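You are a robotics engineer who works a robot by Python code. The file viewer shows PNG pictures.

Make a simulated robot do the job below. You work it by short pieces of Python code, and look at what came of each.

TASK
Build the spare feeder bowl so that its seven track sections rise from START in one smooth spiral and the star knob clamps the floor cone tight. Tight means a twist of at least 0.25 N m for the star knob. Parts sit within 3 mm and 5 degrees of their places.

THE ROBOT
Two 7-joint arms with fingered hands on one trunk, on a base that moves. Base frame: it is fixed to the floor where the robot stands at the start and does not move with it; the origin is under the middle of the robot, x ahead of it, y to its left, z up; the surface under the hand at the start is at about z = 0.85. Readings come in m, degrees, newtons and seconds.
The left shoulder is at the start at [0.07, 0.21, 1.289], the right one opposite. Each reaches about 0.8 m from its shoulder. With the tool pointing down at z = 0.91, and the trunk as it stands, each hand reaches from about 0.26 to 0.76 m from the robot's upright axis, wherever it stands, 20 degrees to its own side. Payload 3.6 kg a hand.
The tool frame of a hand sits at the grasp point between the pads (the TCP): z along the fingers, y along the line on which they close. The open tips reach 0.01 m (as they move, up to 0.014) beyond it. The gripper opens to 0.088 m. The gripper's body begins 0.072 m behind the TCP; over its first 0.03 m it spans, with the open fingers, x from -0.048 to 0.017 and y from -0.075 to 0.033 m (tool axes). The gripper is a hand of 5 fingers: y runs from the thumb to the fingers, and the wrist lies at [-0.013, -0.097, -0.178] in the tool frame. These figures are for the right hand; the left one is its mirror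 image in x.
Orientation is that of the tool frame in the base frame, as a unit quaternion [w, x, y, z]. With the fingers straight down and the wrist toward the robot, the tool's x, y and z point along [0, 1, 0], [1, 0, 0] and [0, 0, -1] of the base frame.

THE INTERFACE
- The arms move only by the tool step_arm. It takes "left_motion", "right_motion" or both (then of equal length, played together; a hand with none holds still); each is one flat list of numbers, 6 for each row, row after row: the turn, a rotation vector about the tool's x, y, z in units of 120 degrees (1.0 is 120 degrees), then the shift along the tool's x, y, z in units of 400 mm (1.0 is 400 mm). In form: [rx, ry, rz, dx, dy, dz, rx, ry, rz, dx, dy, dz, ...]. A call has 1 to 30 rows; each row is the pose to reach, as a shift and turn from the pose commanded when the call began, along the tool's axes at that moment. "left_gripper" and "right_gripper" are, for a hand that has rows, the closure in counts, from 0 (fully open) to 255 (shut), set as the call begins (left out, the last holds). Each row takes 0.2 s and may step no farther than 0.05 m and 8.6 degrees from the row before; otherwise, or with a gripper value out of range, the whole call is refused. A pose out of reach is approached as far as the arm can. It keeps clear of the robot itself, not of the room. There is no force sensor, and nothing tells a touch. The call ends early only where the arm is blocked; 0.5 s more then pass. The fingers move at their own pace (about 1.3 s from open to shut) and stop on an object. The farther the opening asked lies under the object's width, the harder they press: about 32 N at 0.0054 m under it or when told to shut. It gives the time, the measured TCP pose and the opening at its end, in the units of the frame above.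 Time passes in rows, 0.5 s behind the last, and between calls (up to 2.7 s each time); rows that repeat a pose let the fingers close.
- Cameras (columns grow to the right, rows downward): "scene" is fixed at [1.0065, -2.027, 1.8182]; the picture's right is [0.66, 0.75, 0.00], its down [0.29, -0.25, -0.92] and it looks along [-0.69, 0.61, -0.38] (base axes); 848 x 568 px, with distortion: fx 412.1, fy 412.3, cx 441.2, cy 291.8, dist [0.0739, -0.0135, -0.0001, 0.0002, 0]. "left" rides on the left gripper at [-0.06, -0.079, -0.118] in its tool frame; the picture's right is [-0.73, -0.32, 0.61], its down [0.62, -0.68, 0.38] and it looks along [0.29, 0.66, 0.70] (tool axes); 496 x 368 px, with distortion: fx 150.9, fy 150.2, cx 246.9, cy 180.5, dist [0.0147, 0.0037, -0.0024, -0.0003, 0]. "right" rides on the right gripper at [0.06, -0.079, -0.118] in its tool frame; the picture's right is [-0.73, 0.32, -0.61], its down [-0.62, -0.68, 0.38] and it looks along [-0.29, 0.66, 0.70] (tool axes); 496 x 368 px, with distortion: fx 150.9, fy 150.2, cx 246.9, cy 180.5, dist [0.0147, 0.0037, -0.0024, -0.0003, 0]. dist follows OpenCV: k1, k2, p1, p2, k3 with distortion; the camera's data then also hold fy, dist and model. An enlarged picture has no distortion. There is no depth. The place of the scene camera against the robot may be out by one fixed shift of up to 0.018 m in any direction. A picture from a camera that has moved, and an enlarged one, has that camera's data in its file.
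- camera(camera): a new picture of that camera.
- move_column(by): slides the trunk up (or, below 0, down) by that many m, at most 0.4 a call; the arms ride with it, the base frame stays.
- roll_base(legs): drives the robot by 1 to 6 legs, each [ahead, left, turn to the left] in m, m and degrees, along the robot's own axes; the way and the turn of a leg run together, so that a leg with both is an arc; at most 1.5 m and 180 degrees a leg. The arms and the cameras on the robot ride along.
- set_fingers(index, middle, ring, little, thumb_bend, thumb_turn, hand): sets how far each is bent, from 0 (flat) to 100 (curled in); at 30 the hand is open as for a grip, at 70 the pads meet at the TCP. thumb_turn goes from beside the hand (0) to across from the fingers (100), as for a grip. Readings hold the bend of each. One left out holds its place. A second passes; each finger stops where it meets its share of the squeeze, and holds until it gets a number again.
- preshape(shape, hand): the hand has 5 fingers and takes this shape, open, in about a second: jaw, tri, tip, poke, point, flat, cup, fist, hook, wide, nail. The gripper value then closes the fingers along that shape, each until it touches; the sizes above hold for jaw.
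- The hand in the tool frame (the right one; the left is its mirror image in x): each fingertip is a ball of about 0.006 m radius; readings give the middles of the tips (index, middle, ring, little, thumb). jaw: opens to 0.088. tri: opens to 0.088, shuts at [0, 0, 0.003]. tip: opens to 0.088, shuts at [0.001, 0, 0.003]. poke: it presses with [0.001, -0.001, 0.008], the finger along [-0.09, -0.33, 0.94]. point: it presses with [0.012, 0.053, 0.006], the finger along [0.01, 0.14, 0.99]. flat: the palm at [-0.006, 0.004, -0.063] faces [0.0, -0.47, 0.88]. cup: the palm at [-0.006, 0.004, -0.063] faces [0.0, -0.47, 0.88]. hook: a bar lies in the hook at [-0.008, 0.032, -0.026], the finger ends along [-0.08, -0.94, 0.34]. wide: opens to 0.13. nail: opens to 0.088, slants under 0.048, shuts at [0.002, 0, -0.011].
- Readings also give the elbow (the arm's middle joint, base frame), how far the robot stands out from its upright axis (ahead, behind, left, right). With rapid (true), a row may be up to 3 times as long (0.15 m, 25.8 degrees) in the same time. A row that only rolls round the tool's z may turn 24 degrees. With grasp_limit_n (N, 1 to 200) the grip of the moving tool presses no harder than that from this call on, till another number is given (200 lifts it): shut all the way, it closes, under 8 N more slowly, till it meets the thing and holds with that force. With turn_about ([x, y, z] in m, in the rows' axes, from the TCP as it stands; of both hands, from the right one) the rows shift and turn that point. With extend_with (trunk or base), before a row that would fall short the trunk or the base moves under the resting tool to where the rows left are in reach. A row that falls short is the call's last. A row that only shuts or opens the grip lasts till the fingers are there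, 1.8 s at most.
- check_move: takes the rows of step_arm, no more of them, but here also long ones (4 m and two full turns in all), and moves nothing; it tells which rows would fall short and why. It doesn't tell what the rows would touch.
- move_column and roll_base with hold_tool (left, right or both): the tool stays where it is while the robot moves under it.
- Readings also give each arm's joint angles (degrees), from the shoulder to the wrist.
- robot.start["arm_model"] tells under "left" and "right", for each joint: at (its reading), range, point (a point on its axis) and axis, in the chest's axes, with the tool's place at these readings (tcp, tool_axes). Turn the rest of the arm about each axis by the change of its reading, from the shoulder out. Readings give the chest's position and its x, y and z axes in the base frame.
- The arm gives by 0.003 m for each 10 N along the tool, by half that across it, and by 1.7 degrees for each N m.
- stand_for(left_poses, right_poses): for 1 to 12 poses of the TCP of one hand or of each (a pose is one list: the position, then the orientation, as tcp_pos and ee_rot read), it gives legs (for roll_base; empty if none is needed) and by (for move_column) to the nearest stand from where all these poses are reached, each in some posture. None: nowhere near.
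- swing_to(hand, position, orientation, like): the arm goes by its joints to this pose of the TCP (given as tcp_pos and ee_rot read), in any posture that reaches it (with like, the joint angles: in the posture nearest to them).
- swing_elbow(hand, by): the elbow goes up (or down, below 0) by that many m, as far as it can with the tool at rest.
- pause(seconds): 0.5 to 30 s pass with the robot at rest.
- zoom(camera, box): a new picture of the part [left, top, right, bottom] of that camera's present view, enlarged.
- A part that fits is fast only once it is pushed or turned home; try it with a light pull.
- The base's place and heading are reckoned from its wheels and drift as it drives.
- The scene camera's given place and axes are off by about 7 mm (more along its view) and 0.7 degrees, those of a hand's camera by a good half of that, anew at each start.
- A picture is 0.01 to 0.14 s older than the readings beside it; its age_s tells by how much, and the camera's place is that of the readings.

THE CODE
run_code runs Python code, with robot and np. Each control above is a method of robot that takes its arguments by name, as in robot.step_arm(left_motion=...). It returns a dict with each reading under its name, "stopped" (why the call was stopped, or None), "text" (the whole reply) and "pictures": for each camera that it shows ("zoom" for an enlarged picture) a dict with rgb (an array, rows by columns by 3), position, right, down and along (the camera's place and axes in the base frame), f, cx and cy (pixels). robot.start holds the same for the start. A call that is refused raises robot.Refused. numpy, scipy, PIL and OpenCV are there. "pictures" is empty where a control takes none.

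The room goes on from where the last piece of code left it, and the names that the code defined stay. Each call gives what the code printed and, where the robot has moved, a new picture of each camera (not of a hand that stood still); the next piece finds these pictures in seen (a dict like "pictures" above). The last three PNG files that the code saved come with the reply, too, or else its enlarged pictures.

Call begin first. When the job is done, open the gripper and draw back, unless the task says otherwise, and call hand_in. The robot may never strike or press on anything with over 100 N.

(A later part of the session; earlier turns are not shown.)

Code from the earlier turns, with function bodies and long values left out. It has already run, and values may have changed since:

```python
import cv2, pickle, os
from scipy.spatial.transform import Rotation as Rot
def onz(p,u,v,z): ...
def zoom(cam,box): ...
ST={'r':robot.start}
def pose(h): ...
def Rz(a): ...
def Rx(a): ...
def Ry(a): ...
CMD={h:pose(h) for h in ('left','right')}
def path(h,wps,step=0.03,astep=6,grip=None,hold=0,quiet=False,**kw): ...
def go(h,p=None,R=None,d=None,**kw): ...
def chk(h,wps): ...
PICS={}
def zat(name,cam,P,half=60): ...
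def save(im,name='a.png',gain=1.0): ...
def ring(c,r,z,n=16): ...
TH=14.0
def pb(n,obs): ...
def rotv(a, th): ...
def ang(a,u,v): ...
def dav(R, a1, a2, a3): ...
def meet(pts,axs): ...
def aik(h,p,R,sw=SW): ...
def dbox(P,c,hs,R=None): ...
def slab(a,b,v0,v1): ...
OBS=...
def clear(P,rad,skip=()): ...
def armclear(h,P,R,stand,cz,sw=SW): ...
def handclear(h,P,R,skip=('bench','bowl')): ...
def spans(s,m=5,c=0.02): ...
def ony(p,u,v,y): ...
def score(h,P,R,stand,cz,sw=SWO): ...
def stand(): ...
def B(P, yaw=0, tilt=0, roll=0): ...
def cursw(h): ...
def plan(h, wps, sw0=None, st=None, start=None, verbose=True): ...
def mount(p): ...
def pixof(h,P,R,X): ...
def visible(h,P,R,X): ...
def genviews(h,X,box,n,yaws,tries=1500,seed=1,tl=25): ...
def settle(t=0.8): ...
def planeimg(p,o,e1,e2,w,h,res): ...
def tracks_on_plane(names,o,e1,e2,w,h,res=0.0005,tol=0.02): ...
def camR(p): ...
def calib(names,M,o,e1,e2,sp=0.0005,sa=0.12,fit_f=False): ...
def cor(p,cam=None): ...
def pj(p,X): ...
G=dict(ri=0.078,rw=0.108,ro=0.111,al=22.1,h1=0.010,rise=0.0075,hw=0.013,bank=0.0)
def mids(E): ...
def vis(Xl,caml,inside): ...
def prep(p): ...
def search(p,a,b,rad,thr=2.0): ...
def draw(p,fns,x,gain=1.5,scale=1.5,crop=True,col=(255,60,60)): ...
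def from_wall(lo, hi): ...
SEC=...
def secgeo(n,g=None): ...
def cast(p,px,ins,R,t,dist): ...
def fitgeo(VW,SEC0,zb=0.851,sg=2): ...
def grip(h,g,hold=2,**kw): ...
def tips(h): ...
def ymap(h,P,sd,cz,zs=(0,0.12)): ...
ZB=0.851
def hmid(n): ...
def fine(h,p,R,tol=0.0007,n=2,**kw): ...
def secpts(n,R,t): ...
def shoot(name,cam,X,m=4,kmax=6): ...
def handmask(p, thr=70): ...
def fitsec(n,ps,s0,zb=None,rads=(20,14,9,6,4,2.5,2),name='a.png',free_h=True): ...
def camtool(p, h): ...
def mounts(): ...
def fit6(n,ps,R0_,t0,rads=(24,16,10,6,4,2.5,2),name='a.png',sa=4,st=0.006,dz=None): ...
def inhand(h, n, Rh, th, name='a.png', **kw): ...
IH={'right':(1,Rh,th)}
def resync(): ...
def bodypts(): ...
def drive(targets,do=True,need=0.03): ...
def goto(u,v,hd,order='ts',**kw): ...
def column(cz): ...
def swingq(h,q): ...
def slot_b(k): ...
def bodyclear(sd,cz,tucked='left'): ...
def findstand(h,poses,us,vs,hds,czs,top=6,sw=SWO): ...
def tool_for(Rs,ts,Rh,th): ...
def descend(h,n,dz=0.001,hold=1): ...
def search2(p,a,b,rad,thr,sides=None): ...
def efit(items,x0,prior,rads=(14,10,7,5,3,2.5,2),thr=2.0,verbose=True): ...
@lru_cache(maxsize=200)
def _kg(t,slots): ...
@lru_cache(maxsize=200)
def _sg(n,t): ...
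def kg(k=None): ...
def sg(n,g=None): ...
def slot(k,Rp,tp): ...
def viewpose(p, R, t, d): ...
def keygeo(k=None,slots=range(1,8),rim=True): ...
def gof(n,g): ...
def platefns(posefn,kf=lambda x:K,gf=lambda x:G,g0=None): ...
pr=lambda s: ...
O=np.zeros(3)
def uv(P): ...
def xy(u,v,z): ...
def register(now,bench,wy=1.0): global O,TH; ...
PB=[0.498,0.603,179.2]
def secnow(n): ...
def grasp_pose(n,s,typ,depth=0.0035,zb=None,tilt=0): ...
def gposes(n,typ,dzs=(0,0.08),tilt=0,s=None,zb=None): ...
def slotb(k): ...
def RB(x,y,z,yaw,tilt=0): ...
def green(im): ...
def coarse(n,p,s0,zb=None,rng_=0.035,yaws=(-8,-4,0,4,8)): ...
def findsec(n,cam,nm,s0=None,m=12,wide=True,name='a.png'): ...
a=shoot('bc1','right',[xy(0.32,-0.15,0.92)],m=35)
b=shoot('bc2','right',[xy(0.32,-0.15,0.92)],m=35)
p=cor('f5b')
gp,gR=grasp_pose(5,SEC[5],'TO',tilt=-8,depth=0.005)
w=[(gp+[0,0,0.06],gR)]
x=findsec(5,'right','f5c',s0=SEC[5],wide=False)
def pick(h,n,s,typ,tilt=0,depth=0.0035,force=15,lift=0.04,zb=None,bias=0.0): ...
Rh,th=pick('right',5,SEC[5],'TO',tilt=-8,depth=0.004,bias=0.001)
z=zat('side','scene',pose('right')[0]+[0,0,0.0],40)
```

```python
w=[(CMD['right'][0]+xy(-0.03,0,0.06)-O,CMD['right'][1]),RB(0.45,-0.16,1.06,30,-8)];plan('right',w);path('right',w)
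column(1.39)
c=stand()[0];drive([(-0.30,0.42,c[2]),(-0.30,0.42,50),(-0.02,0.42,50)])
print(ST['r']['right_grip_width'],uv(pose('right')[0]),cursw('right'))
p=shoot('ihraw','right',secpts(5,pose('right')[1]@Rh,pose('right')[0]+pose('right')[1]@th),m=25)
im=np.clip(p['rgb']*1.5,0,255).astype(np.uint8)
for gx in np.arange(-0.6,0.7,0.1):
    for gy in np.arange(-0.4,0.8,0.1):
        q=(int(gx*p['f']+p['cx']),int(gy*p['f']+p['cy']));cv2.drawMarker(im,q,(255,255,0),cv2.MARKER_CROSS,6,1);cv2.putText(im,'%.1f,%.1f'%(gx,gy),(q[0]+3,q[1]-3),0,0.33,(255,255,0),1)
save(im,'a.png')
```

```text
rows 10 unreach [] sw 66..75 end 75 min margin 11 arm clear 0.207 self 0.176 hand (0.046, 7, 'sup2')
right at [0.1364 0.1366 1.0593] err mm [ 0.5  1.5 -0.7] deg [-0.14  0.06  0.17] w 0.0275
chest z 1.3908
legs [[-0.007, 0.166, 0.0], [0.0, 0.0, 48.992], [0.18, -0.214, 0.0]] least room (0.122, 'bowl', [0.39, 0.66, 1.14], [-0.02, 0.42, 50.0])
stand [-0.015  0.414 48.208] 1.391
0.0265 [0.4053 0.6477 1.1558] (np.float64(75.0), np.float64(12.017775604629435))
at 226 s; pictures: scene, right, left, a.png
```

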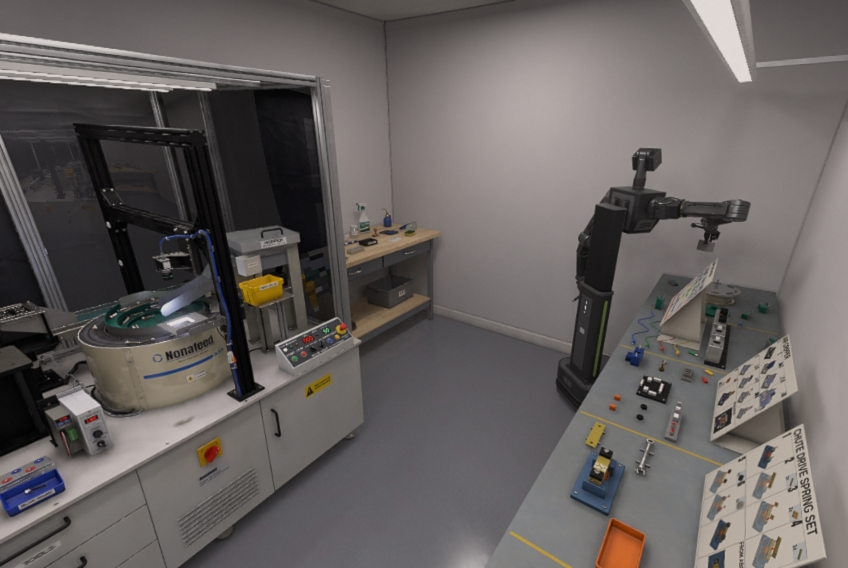

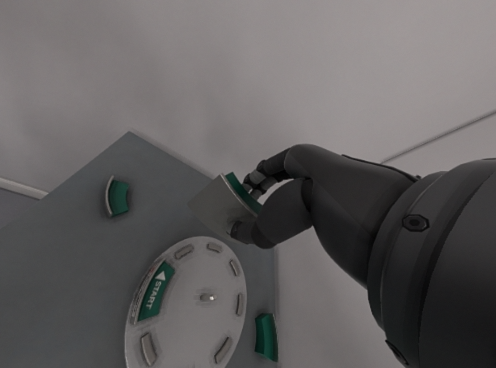

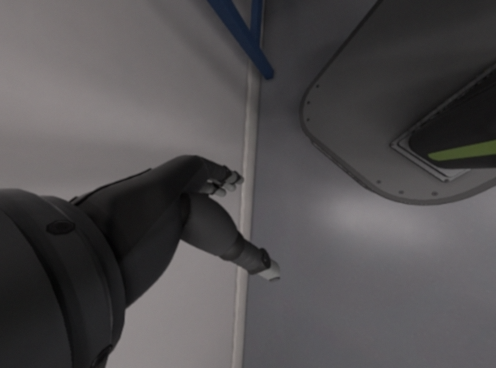

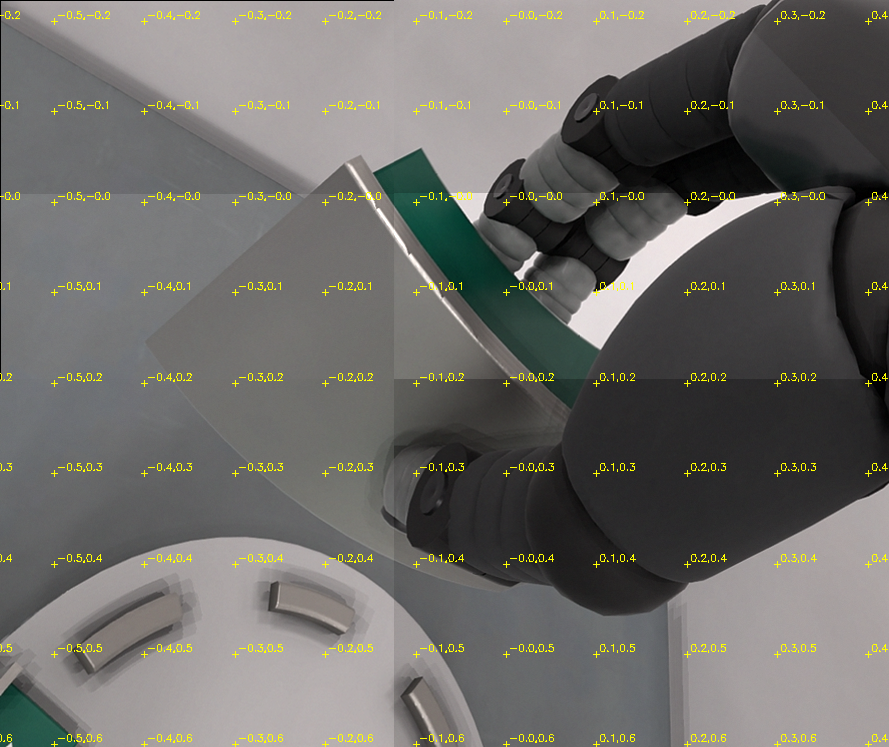

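```python
THUMB=np.array([(-0.15,0.28),(-0.11,0.255),(0.05,0.26),(0.055,0.22),(0.11,0.13),(0.2,0.05),(0.3,-0.01),(0.24,-0.12),(0.28,-0.25),(0.7,-0.25),(1.3,-0.1),(2.0,-0.2),(2.0,1.4),(0.85,1.4),(0.75,0.75),(0.42,0.34),(0.2,0.46),(0.12,0.48),(0.04,0.44),(-0.11,0.41),(-0.15,0.36)])
THUMBO=np.array([(-0.2,0.38),(-0.17,0.33),(0.0,0.28),(0.1,0.2),(0.2,0.46),(0.1,0.52),(-0.1,0.62),(-0.24,0.7),(-0.26,0.55)])
FING=np.array([(-0.05,0.03),(-0.03,-0.04),(0.06,-0.13),(0.3,-0.24),(0.33,0.0),(0.15,0.11),(0.07,0.17),(-0.02,0.08)])
def masked(p,fingers=True,opened=False):
    q={k:v for k,v in p.items() if k!='mask'};prep(p);q['_f']=p['_f'];m=np.ones(p['rgb'].shape[:2],np.uint8);sx=1 if p['cam']=='right' else -1
    for poly in [THUMB]+([FING] if fingers else [])+([THUMBO] if opened else []):
        cv2.fillPoly(m,[np.round(poly*[sx,1]*p['f']+[p['cx'],p['cy']]).astype(np.int32)],0)
    q['mask']=m;return q
def hires(name,cam,box=None,k=3):
    W,H=(848,568) if cam=='scene' else (496,368)
    if box is None: box=[0,0,W,H]
    box=[max(0,box[0]),max(0,box[1]),min(W,box[2]),min(H,box[3])];tw,th=W/k,H/k
    nx=max(1,int(np.ceil((box[2]-box[0]-tw)/(tw*0.92)))+1);ny=max(1,int(np.ceil((box[3]-box[1]-th)/(th*0.92)))+1)
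    xs=np.linspace(box[0],box[2]-tw,nx) if nx>1 else [min(max(0,(box[0]+box[2]-tw)/2),W-tw)]
    ys=np.linspace(box[1],box[3]-th,ny) if ny>1 else [min(max(0,(box[1]+box[3]-th)/2),H-th)]
    T=[zoom(cam,[round(x),round(y),round(x+tw),round(y+th)]) for y in ys for x in xs]
    f=float(np.mean([t['f'] for t in T]))
    x0=min(-t['cx']/t['f'] for t in T); x1=max((t['rgb'].shape[1]-1-t['cx'])/t['f'] for t in T)
    y0=min(-t['cy']/t['f'] for t in T); y1=max((t['rgb'].shape[0]-1-t['cy'])/t['f'] for t in T)
    w,h=int((x1-x0)*f),int((y1-y0)*f); cx,cy=-x0*f,-y0*f
    acc=np.zeros((h,w,3),np.float32);ws=np.zeros((h,w),np.float32);U,V=np.meshgrid(np.arange(w),np.arange(h))
    for t in T:
        u=((U-cx)/f*t['f']+t['cx']).astype(np.float32); v=((V-cy)/f*t['f']+t['cy']).astype(np.float32)
        wt=np.maximum(np.minimum(np.minimum(u,t['rgb'].shape[1]-1-u),np.minimum(v,t['rgb'].shape[0]-1-v)),0)
        im=cv2.remap(t['rgb'].astype(np.float32),u,v,cv2.INTER_CUBIC,borderMode=cv2.BORDER_REPLICATE);ov=(wt>0)&(ws>0)
        if ov.sum()>200: im*=np.median((acc[ov]/ws[ov][:,None]+1)/(im[ov]+1),axis=0)
        acc+=im*wt[...,None];ws+=wt
    out=np.where(ws[...,None]>0,np.clip(acc/np.maximum(ws,1e-6)[...,None],1,255),0).astype(np.uint8)
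    p={a:T[0][a] for a in ('position','right','down','along')};p.update(rgb=out,f=f,cx=cx,cy=cy,cam=cam)
    if cam!='scene': p['tool']=pose(cam)
    PICS[name]=p; return p
_hm=hmid
def hmid(n): return G['h1'] if n==0 else _hm(n)
def occluder(n,R,t):
    ins=sg(n)[1]
    def occ(X,cam):
        d=cam-X;L_=np.linalg.norm(d,axis=1);d=d/L_[:,None];s0=((t-X)*d).sum(1);s=np.maximum(s0[:,None]+np.arange(-0.06,0.09,0.001)[None],0)
        return ins((X[:,None]+d[:,None]*s[...,None]-t)@R,-0.0015).any(1)
    return occ
def fitplate(p,PL0,rads=(20,12,8,5,3,2.5),name='a.png',held=None,free=False,sz=0.001):
    q=masked(p,True,held is None)
    if held: q['occ']=occluder(*held)
    pf=lambda x:(Rx(x[4])@Ry(x[5])@Rz(x[3]),x[:3]);f=platefns(pf);x0=np.r_[PL0,0,0]
    x,sd=efit([(q,a) for a in f],x0,lambda x:np.r_[(x[2]-ZP)/sz,x[4:6]/0.15],rads=rads)
    print('plate',x[:4],'tilt',np.round(x[4:],2),'sd',np.round(sd*[1e3,1e3,1e3,1,1,1],2))
    if name: save(draw(q,f,x,1.4,1.0),name)
    return x,pf(x)
ZP=0.9212
def platenow(): return np.array([*xy(PB[0],PB[1],ZP),PB[2]+TH])
def findplate(cam,nm='pl',held=None,k=4):
    settle(0.6);g=platenow();p=shoot(nm,cam,np.r_[ring(g,0.135,ZP),ring(g,0.12,ZP+0.03)],m=0,kmax=k)
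    R,t=slot(0,Rz(g[3]),g[:3]);s=coarse(0,p,[t[0],t[1],g[3]],ZP,0.03,yaws=(-2,0,2));g[:2]+=np.array(s[:2])-t[:2]
    x,_=fitplate(p,g,held=held);register([x[0],x[1],x[3]],PB);return x
x=findplate('right',held=(5,pose('right')[1]@Rh,pose('right')[0]+pose('right')[1]@th));PL=x[:4]
```

```text
edges [(86, 134), (137, 138)] rms 0.25
plate [  0.3523   0.6886   0.9212 192.5828] tilt [-0.01  0.13] sd [0.09 0.07 0.2  0.05 0.07 0.06]
map: O [ 0.0074 -0.0133  0.    ] TH 13.38 stand [-0.018  0.429 48.117]
at 226 s; pictures: scene, a.png
```

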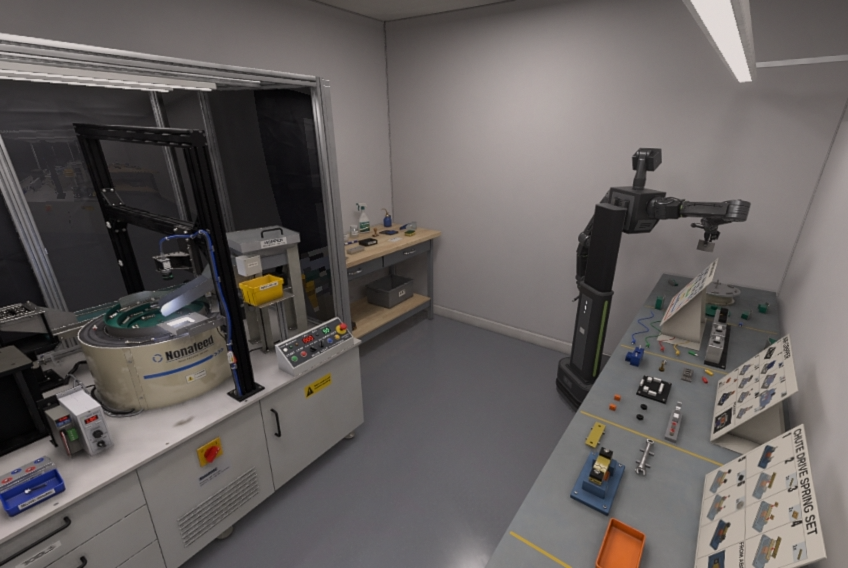

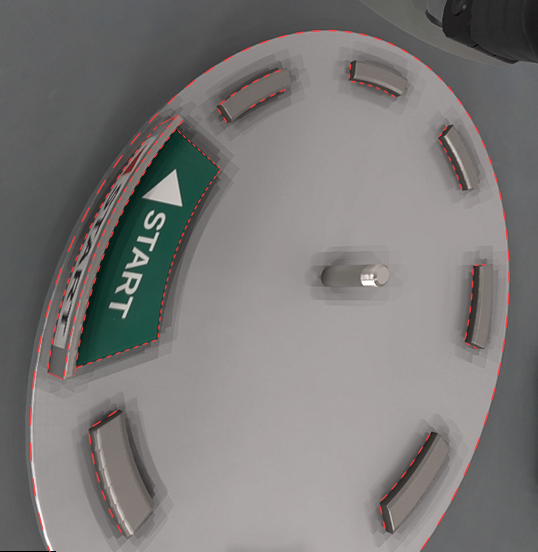

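```python
c=stand()[0];drive([(0.045,0.44,c[2])])
x=findplate('right',held=(5,pose('right')[1]@Rh,pose('right')[0]+pose('right')[1]@th));PL=x[:4]
def seatpose(n,PL,Rh,th,dz=0):
    Rs,ts=slot(n,Rz(PL[3]),np.array(PL[:3]));return tool_for(Rs,ts+[0,0,dz],Rh,th)
w=[seatpose(5,PL,Rh,th,0.15),seatpose(5,PL,Rh,th,0.05)];o=plan('right',w+[seatpose(5,PL,Rh,th,0)]);print(chk('right',w+[seatpose(5,PL,Rh,th,0)]))
```

```text
legs [[0.05, -0.039, 0.0]] least room (0.098, 'bench', [0.08, 0.35, 0.83], [0.04, 0.44, 48.12])
stand [ 0.046  0.441 48.117] 1.39
  edges [(98, 134), (125, 132)] rms 0.34
plate [  0.3541   0.6895   0.9205 192.7018] tilt [-0.02  0.  ] sd [0.04 0.06 0.16 0.04 0.08 0.06]
map: O [ 0.0106 -0.0131  0.    ] TH 13.50 stand [ 0.044  0.441 47.998]
rows 14 unreach [] sw 75..78 end 78 min margin 14 arm clear 0.032 self 0.193 hand (0.104, 0, 'back')
every row is in reach
right fingertips at the last pose, as now bent (base frame): [[0.413, 0.647, 0.957], [0.42, 0.658, 0.956], [0.454, 0.655, 1.011], [0.46, 0.662, 1.014], [0.451, 0.631, 0.952]]
at 230 s; pictures: scene, right, left, a.png
```

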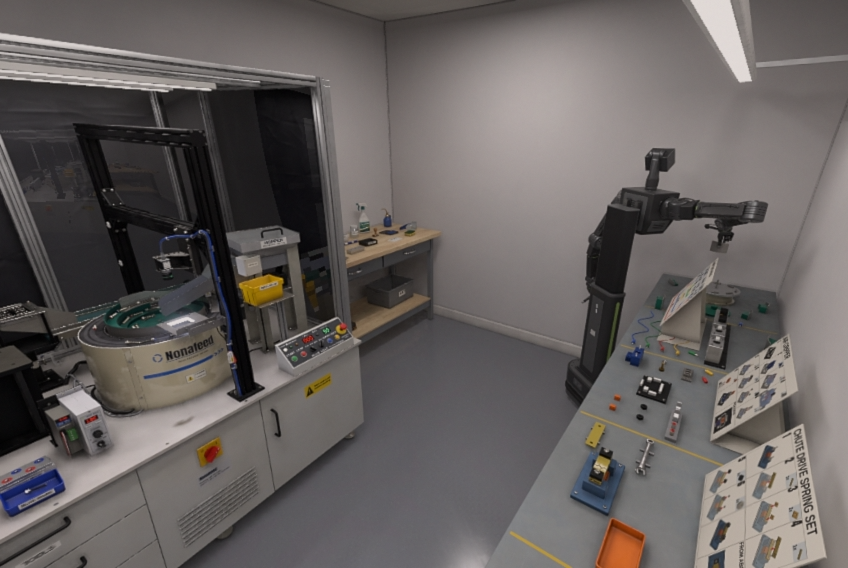

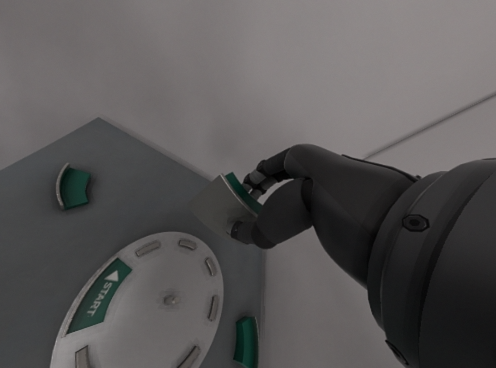

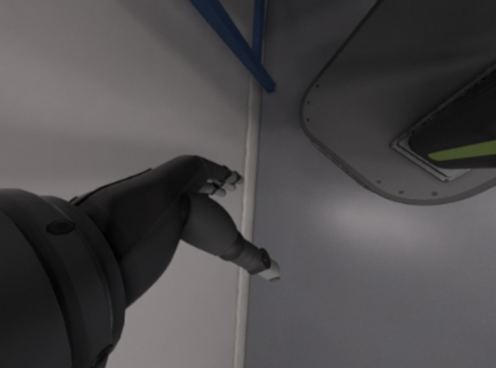

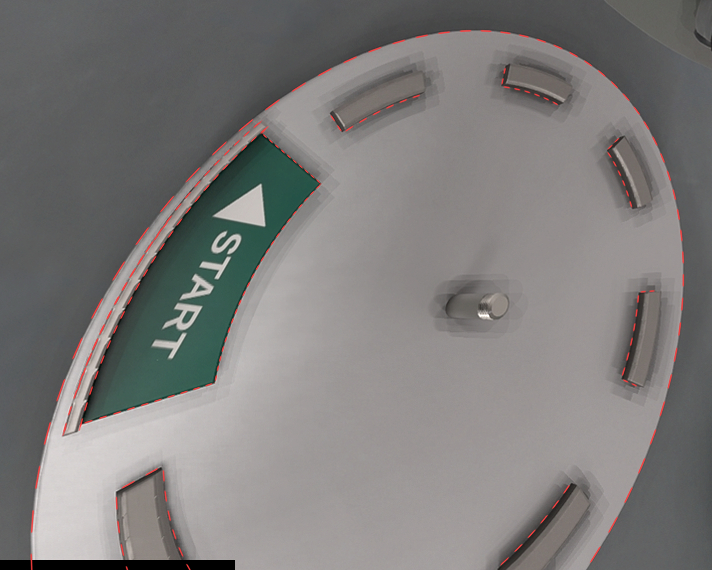

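```python
def room(skip=('bench','bowl')):
    sd,cz=stand();bp=bodypts();P=bp[:,:3]@Rz(sd[2]).T+[sd[0],sd[1],0];D=clear(P,bp[:,3],skip);nm=[k for k in OBS if k not in skip];out=[]
    for j in np.argsort(D.min(0))[:2]: i=D[:,j].argmin();out.append((nm[j],round(float(D[i,j]),3),np.round(P[i],2).tolist()))
    return out
path('right',w[:1]);print(cursw('right'),room(),ST['r']['right_joint angles'])
P,R=w[1];s=armclear('right',uv(seatpose(5,PL,Rh,th,0)[0]),Rz(-TH)@R,*stand(),np.radians(np.arange(30,100,10.)));print(np.c_[s['sw'],s['m'],s['c'],s['Eb']])
```

```text
right at [0.433  0.6445 1.1087] err mm [2.2 2.3 1.8] deg [-0.02  0.22  0.08] w 0.0265
(np.float64(72.0), np.float64(23.104137587513875)) [('back', 0.096, [0.66, 0.46, 1.27]), ('board', 0.124, [0.47, 0.25, 1.38])] [92.1, 77.3, -114.4, 96.3, 137.6, -58.9, -90.3]
[[30.     -9.2456  0.1039  0.5545  0.3498  1.3697]
 [40.      2.6241  0.1039  0.5524  0.325   1.3559]
 [50.     17.0207  0.0962  0.5474  0.3027  1.339 ]
 [60.     32.26    0.0748  0.5398  0.2836  1.3193]
 [70.     28.5509  0.0518  0.5298  0.2682  1.2976]
 [80.     23.8945  0.028   0.5175  0.2571  1.2744]
 [90.     18.5385  0.0032  0.5035  0.2506  1.2506]]
at 232 s; pictures: scene, right
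```

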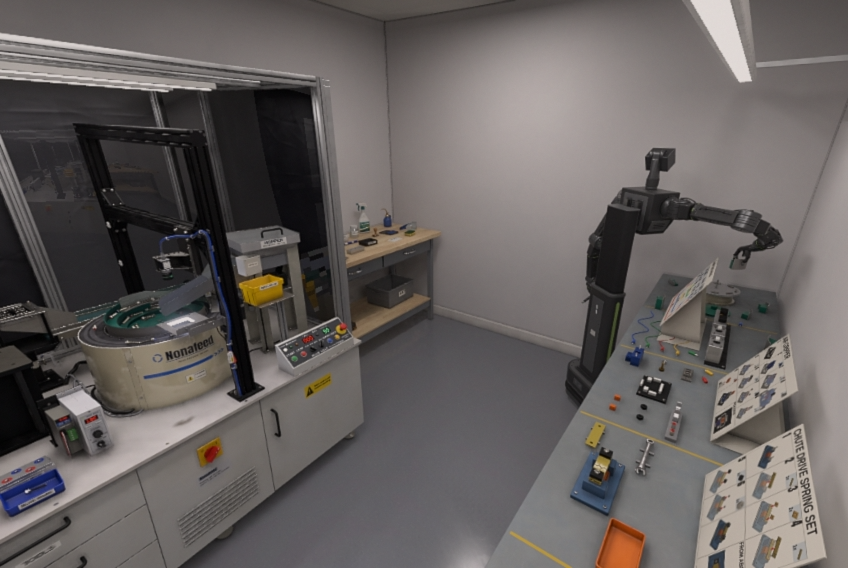

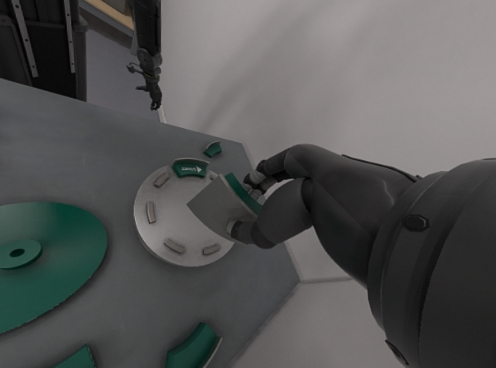

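```python
_s3=search2
def search2(p,a,b,rad,thr,sides=None):
    q,n,ok,wt=_s3(p,a,b,rad,thr,sides)
    if sides is not None and not getattr(sides,'sil',False): wt=np.maximum(wt,0.45)
    return q,n,ok,wt
def measure(h,n,first=False,k=5,name='a.png',pl_rads=(14,9,6,4,2.5),thr=1.5):
    global PL
    settle(0.7);_,Rh,th=IH[h];P,R=pose(h)
    X=np.r_[secpts(n,R@Rh,P+R@th),ring(PL,0.118,ZP,36),ring(PL,0.11,ZP+0.028,36)];v=visible(h,P,R,X);v[:len(X)-72]=True
    p=shoot('m',h,X[v],m=5,kmax=k);P,R=camtool(PICS['m'],h);R0_,t0=R@Rh,P+R@th
    fn=lambda x:(*sg(n),cv2.Rodrigues(x[3:6])[0]@R0_,t0+x[:3]);q=masked(p,False)
    x,sd=efit([(q,fn)],np.zeros(6),lambda x:np.r_[x[:3]/0.004,x[3:]/np.radians(3)],rads=(20,14,9,6,4,2.5,2) if first else (9,6,4,2.5,2),thr=thr)
    _,_,Rs,ts=fn(x);print('piece moved in hand mm',np.round(R.T@x[:3]*1e3,1),'deg',np.round(np.degrees(R.T@x[3:]),2),'sd',np.round(np.r_[sd[:3]*1e3,np.degrees(sd[3:])],2))
    xp,(Rp,tp)=fitplate(p,PL,rads=pl_rads,name=None,held=(n,Rs,ts));PL=xp[:4].copy()
    IH[h]=(n,R.T@Rs,R.T@(ts-P));Rk,tk=slot(n,Rp,tp);e=Rk.T@(ts-tk);ea=np.degrees(Rot.from_matrix(Rk.T@Rs).as_rotvec())
    print('OFF its place: radial %.2f along %.2f up %.2f mm'%tuple(e*1e3),'turn',np.round(ea,2))
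    q2=masked(p,True);im=draw(dict(q2,rgb=draw(q2,platefns(lambda x:(Rp,tp)),None,1.35,1.0,False,(255,255,0))),fn,x,1.0,1.0,False)
    if name: save(im,name)
    return dict(Rs=Rs,ts=ts,Rk=Rk,tk=tk,e=e,ea=ea,P=P,R=R)
def correct(h,M,dz,step=0.008,**kw):
    # move the held piece to dz above its place, relative to what the last picture showed
    D=M['Rk']@M['Rs'].T;tgt=M['tk']+M['Rk']@[0,0,dz];Pn=tgt+D@(M['P']-M['ts']);p0,Ra=CMD[h]
    return path(h,[(p0+(Pn-M['P']),D@Ra)],step=step,astep=3,quiet=True,hold=1,**kw)
path('right',w[1:],step=0.02);print(cursw('right'),room())
IH['right']=(5,Rh,th);M=measure('right',5,first=True)
```

```text
right at [0.4321 0.6425 1.0061] err mm [ 1.3  0.3 -0.8] deg [-0.12  0.17  0.08] w 0.0264
(np.float64(63.0), np.float64(30.573420240612563)) [('board', 0.088, [0.56, 0.3, 1.31]), ('back', 0.097, [0.66, 0.46, 1.17])]
  edges [(78, 127)] rms 0.27
piece moved in hand mm [0.8 2.2 2.9] deg [-1.36  0.7   1.15] sd [0.15 0.17 0.18 0.14 0.14 0.19]
  edges [(51, 97), (165, 172)] rms 0.33
plate [  0.3527   0.6897   0.9203 192.7304] tilt [-0.01  0.03] sd [0.12 0.07 0.16 0.05 0.07 0.08]
OFF its place: radial -1.41 along 0.75 up 48.04 mm turn [-1.07  1.42 -1.02]
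at 235 s; pictures: scene, right, a.png
```

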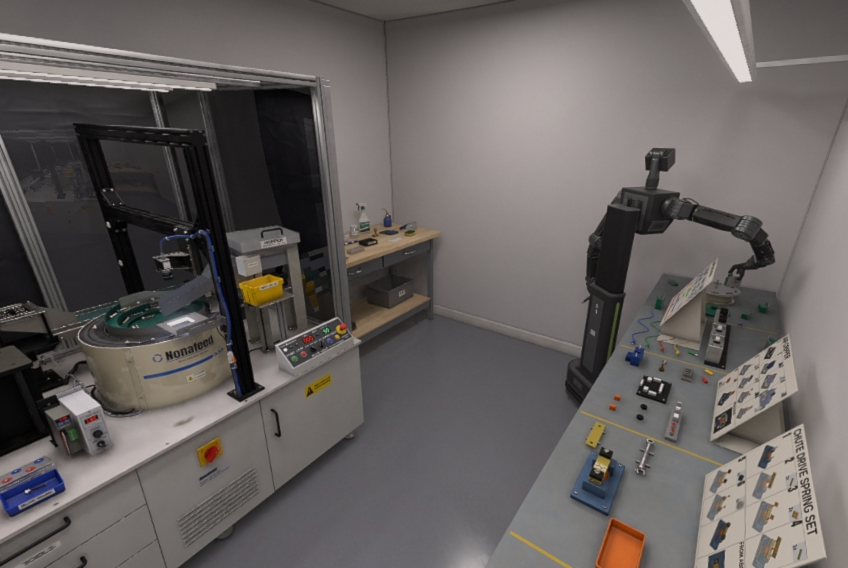

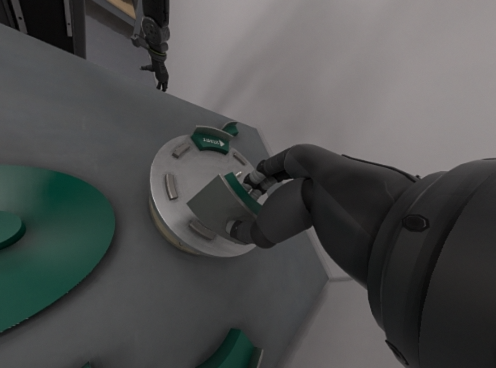

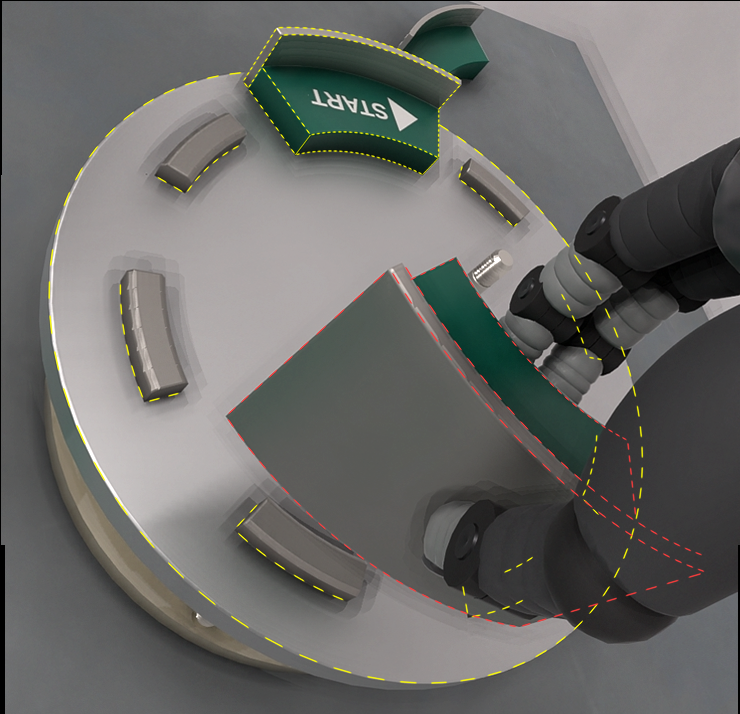

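```python
correct('right',M,0.012);M=measure('right',5);print(cursw('right'),room())
z=zat('side','scene',M['tk']+[-0.03,0.02,0.02],45);save(z,'b.png',1.5)
for nm in ('f5b','f5c'):
    fit6(5,masked(cor(nm),False,True),Rz(SEC[5][2]),np.array([*SEC[5][:2],ZB]),rads=(9,6,4,2.5,2),name=None)
```

```text
edges [(76, 128)] rms 0.26
piece moved in hand mm [-0.5 -0.1 -0.1] deg [-0.19 -0.24 -0.84] sd [0.18 0.19 0.2  0.16 0.15 0.22]
  edges [(42, 101), (165, 172)] rms 0.32
plate [  0.3528   0.6901   0.92   192.4422] tilt [0.04 0.03] sd [0.22 0.09 0.21 0.08 0.07 0.08]
OFF its place: radial 1.10 along 0.69 up 11.78 mm turn [ 0.28 -0.19  0.97]
(np.float64(63.0), np.float64(32.4095423421042)) [('board', 0.075, [0.56, 0.31, 1.29]), ('back', 0.103, [0.65, 0.46, 1.14])]
  edges [(130, 130)] rms 0.17
fit6 t [ 0.2652 -0.0119  0.851 ] d mm [-0.5  1.1  0. ] rot [-0.11  0.09  0.3 ] sd [0.15 0.12 0.2  0.21 0.07 0.18]
  edges [(78, 129)] rms 0.12
fit6 t [ 0.2651 -0.013   0.8508] d mm [-0.5  0.1 -0.2] rot [0.04 0.24 0.16] sd [0.15 0.15 0.19 0.2  0.07 0.15]
at 237 s; pictures: scene, right, a.png, b.png
```

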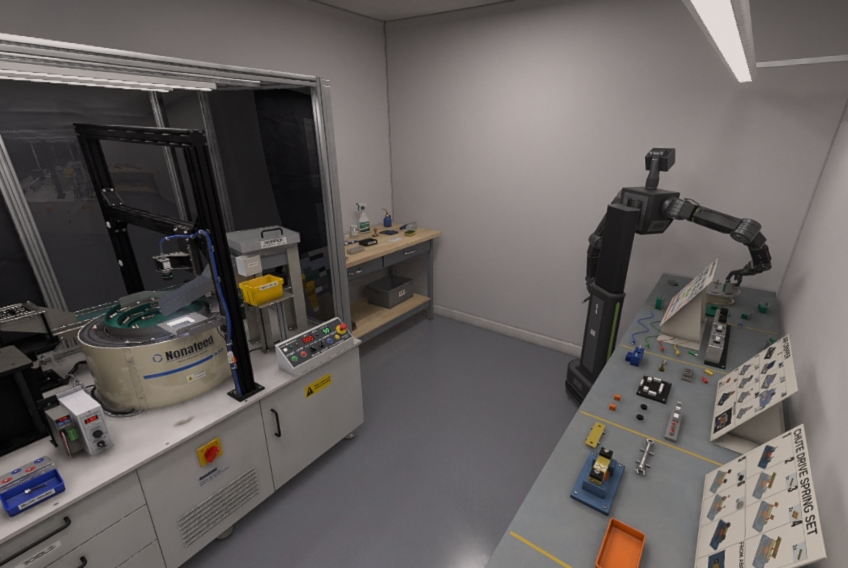

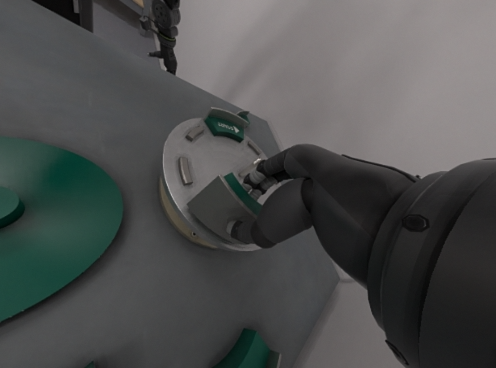

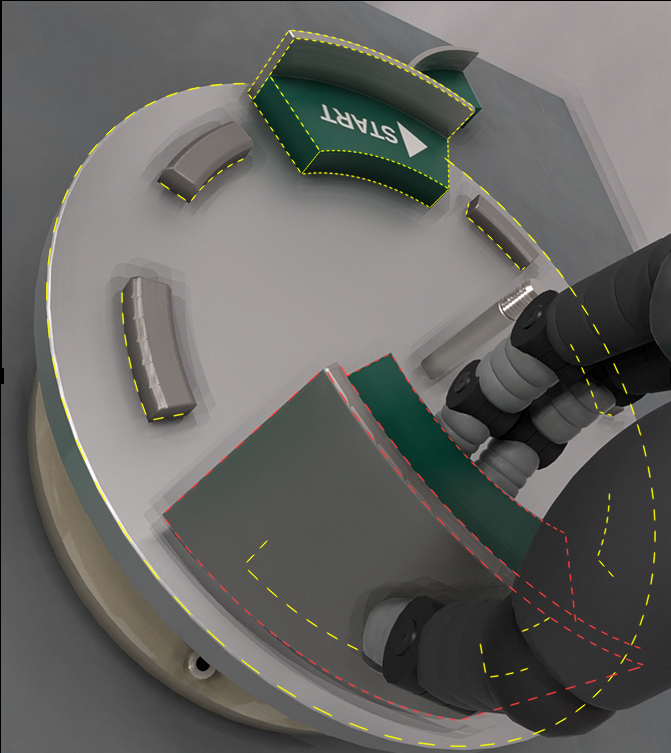

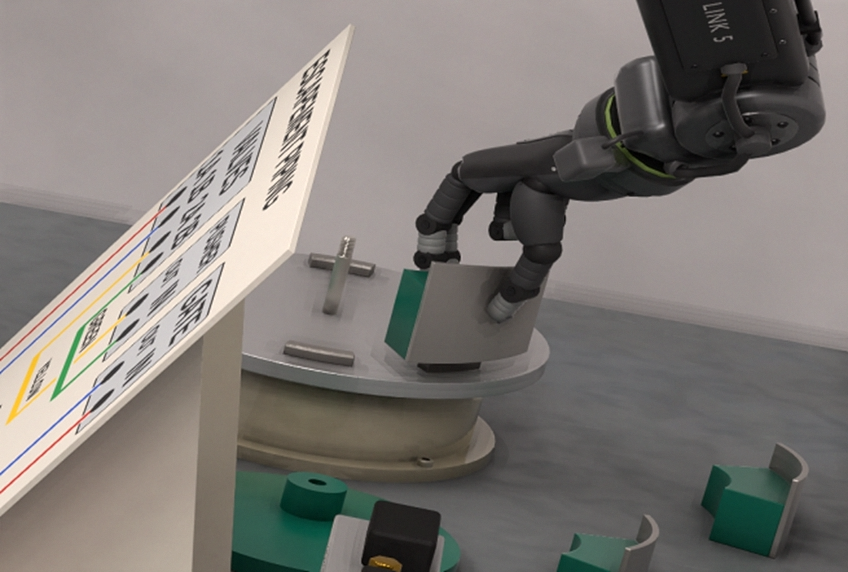

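```python
correct('right',M,0.007);M=measure('right',5,k=6)
if np.hypot(*M['e'][:2])>0.0005 or np.abs(M['ea']).max()>0.6:
    correct('right',M,0.006);M=measure('right',5,k=6)
```

```text
edges [(76, 128)] rms 0.25
piece moved in hand mm [ 0.  0. -0.] deg [-0.08  0.03 -0.04] sd [0.14 0.14 0.16 0.13 0.13 0.18]
  edges [(40, 101), (160, 172)] rms 0.30
plate [  0.3514   0.6887   0.9203 192.5279] tilt [0.04 0.07] sd [0.19 0.08 0.19 0.07 0.06 0.08]
OFF its place: radial -0.50 along 0.07 up 7.29 mm turn [0.21 0.38 0.06]
  edges [(76, 128)] rms 0.26
piece moved in hand mm [0.  0.  0.1] deg [ 0.01  0.03 -0.02] sd [0.14 0.14 0.16 0.13 0.13 0.18]
  edges [(40, 101), (162, 172)] rms 0.32
plate [  0.3538   0.6887   0.9203 192.5582] tilt [0.04 0.03] sd [0.19 0.07 0.18 0.06 0.06 0.08]
OFF its place: radial 0.21 along -0.19 up 5.54 mm turn [ 0.14 -0.06  0.02]
at 240 s; pictures: scene, right, a.png
```

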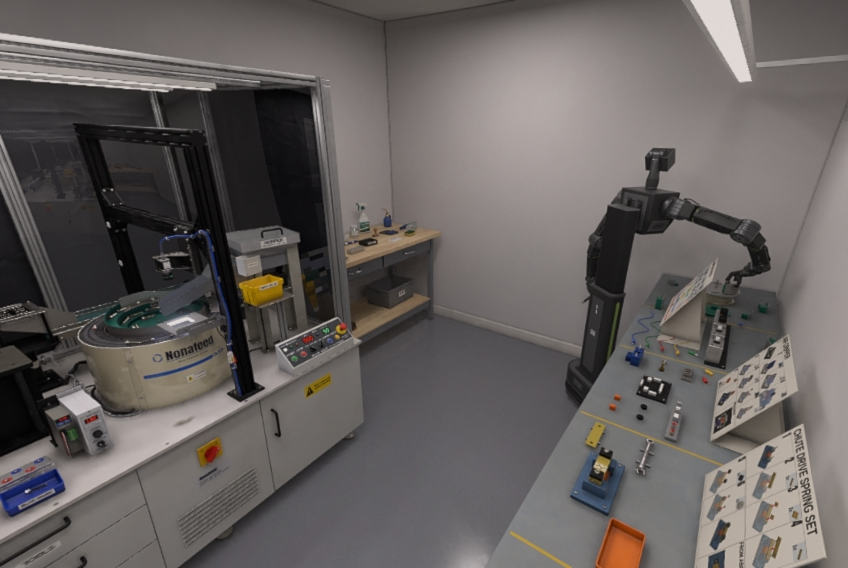

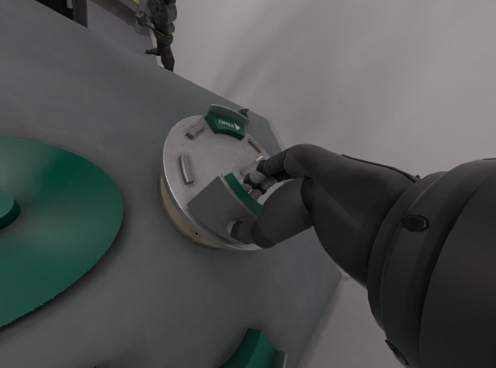

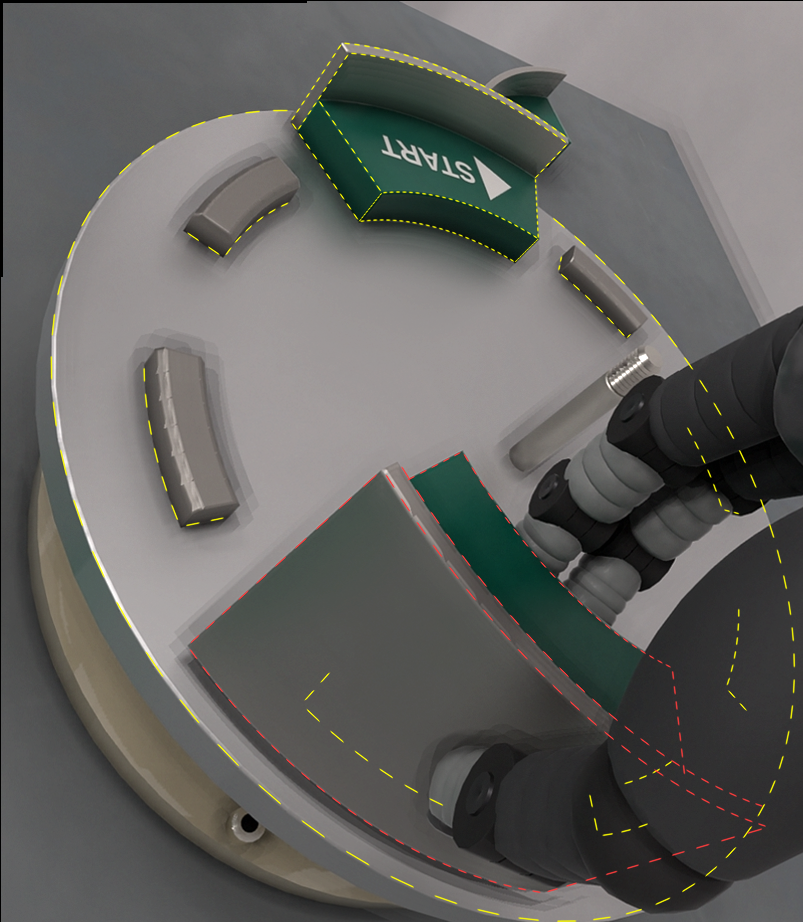

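```python
go('right',d=[0,0,-0.0075],step=0.0015,hold=2);M=measure('right',5,k=6)
z=zat('side','scene',M['tk']+[-0.03,0.02,0.02],45);save(z,'b.png',1.5)
```

```text
right at [0.4321 0.6416 0.9593] err mm [2.5 0.8 2. ] deg [ 0.13 -0.08  0.08] w 0.0259
  edges [(74, 127)] rms 0.24
piece moved in hand mm [ 0.3  0.  -0.5] deg [0.22 0.11 0.89] sd [0.13 0.13 0.16 0.12 0.12 0.17]
  edges [(39, 100), (161, 172)] rms 0.34
plate [  0.3533   0.6898   0.9205 192.5579] tilt [0.08 0.03] sd [0.2  0.07 0.18 0.07 0.06 0.08]
OFF its place: radial 0.15 along -0.11 up 0.46 mm turn [-0.11 -0.38 -0.88]
at 242 s; pictures: scene, right, a.png, b.png
```

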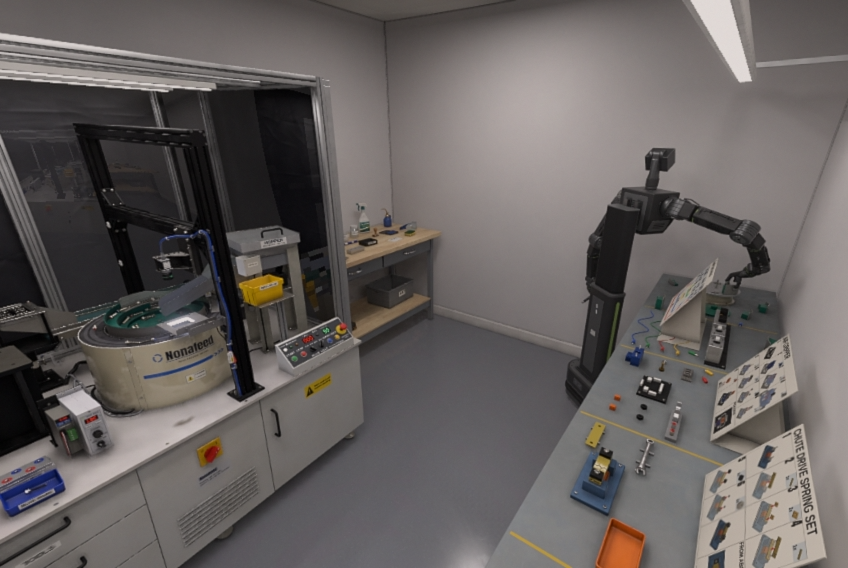

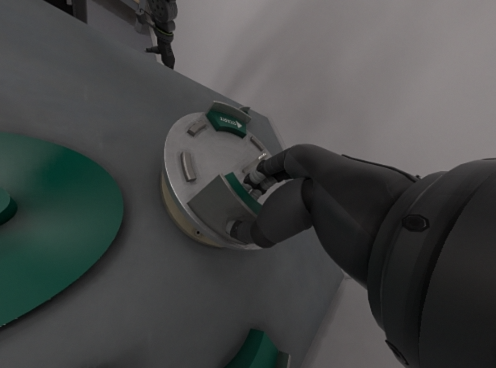

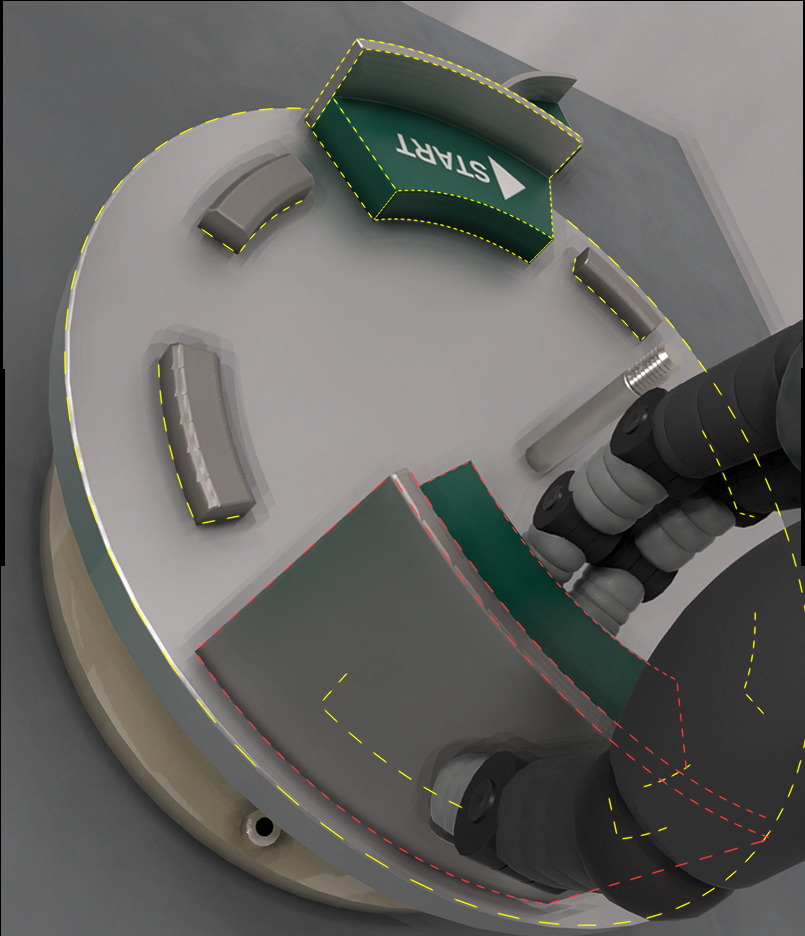

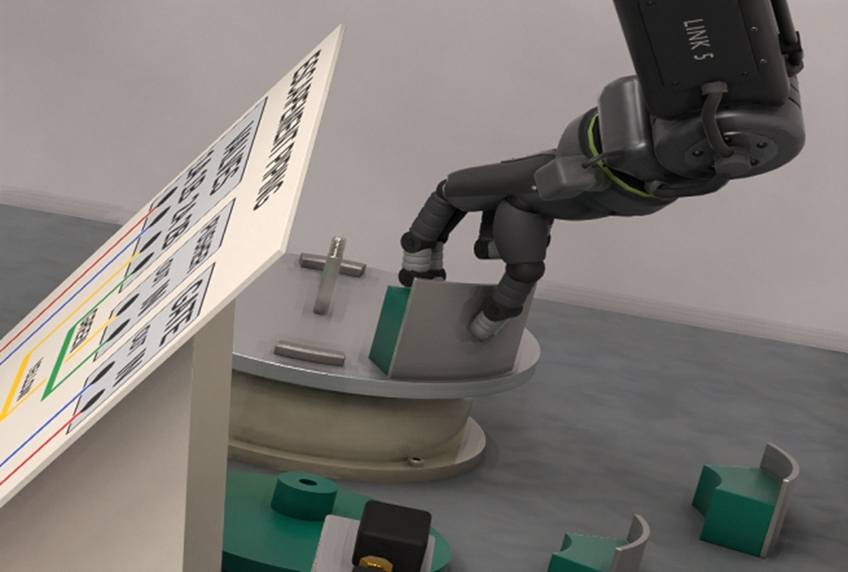

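```python
go('right',d=[0,0,-0.003],step=0.001,hold=2);M=measure('right',5,k=6,name=None)
go('right',d=[0,0,0.007],step=0.0015,hold=2);M=measure('right',5,k=6,name=None)
```

```text
right at [0.4321 0.6416 0.9588] err mm [2.5 0.8 4.5] deg [ 0.13 -0.08  0.08] w 0.0263
  edges [(73, 127)] rms 0.25
piece moved in hand mm [ 0.   0.1 -0.5] deg [ 0.04  0.02 -0.05] sd [0.14 0.13 0.16 0.12 0.13 0.17]
  edges [(40, 101), (157, 172)] rms 0.33
plate [  0.3537   0.6902   0.9205 192.5154] tilt [0.11 0.08] sd [0.19 0.07 0.18 0.06 0.06 0.08]
OFF its place: radial -0.01 along -0.17 up 0.30 mm turn [-0.07 -0.35 -0.89]
right at [0.4306 0.6397 0.9623] err mm [ 1.  -1.1  1. ] deg [ 0.14 -0.08  0.23] w 0.0263
  edges [(74, 128)] rms 0.24
piece moved in hand mm [-0.4  0.1  0.9] deg [-0.54 -0.28 -0.78] sd [0.15 0.14 0.16 0.14 0.14 0.18]
  edges [(41, 101), (163, 172)] rms 0.35
plate [  0.3522   0.6897   0.9203 192.5777] tilt [0.07 0.05] sd [0.19 0.07 0.18 0.06 0.06 0.08]
OFF its place: radial -0.02 along 0.08 up 2.92 mm turn [ 0.2   0.22 -0.11]
at 246 s; pictures: scene, right, 573_zoom.png, 574_zoom.png, 575_zoom.png
```

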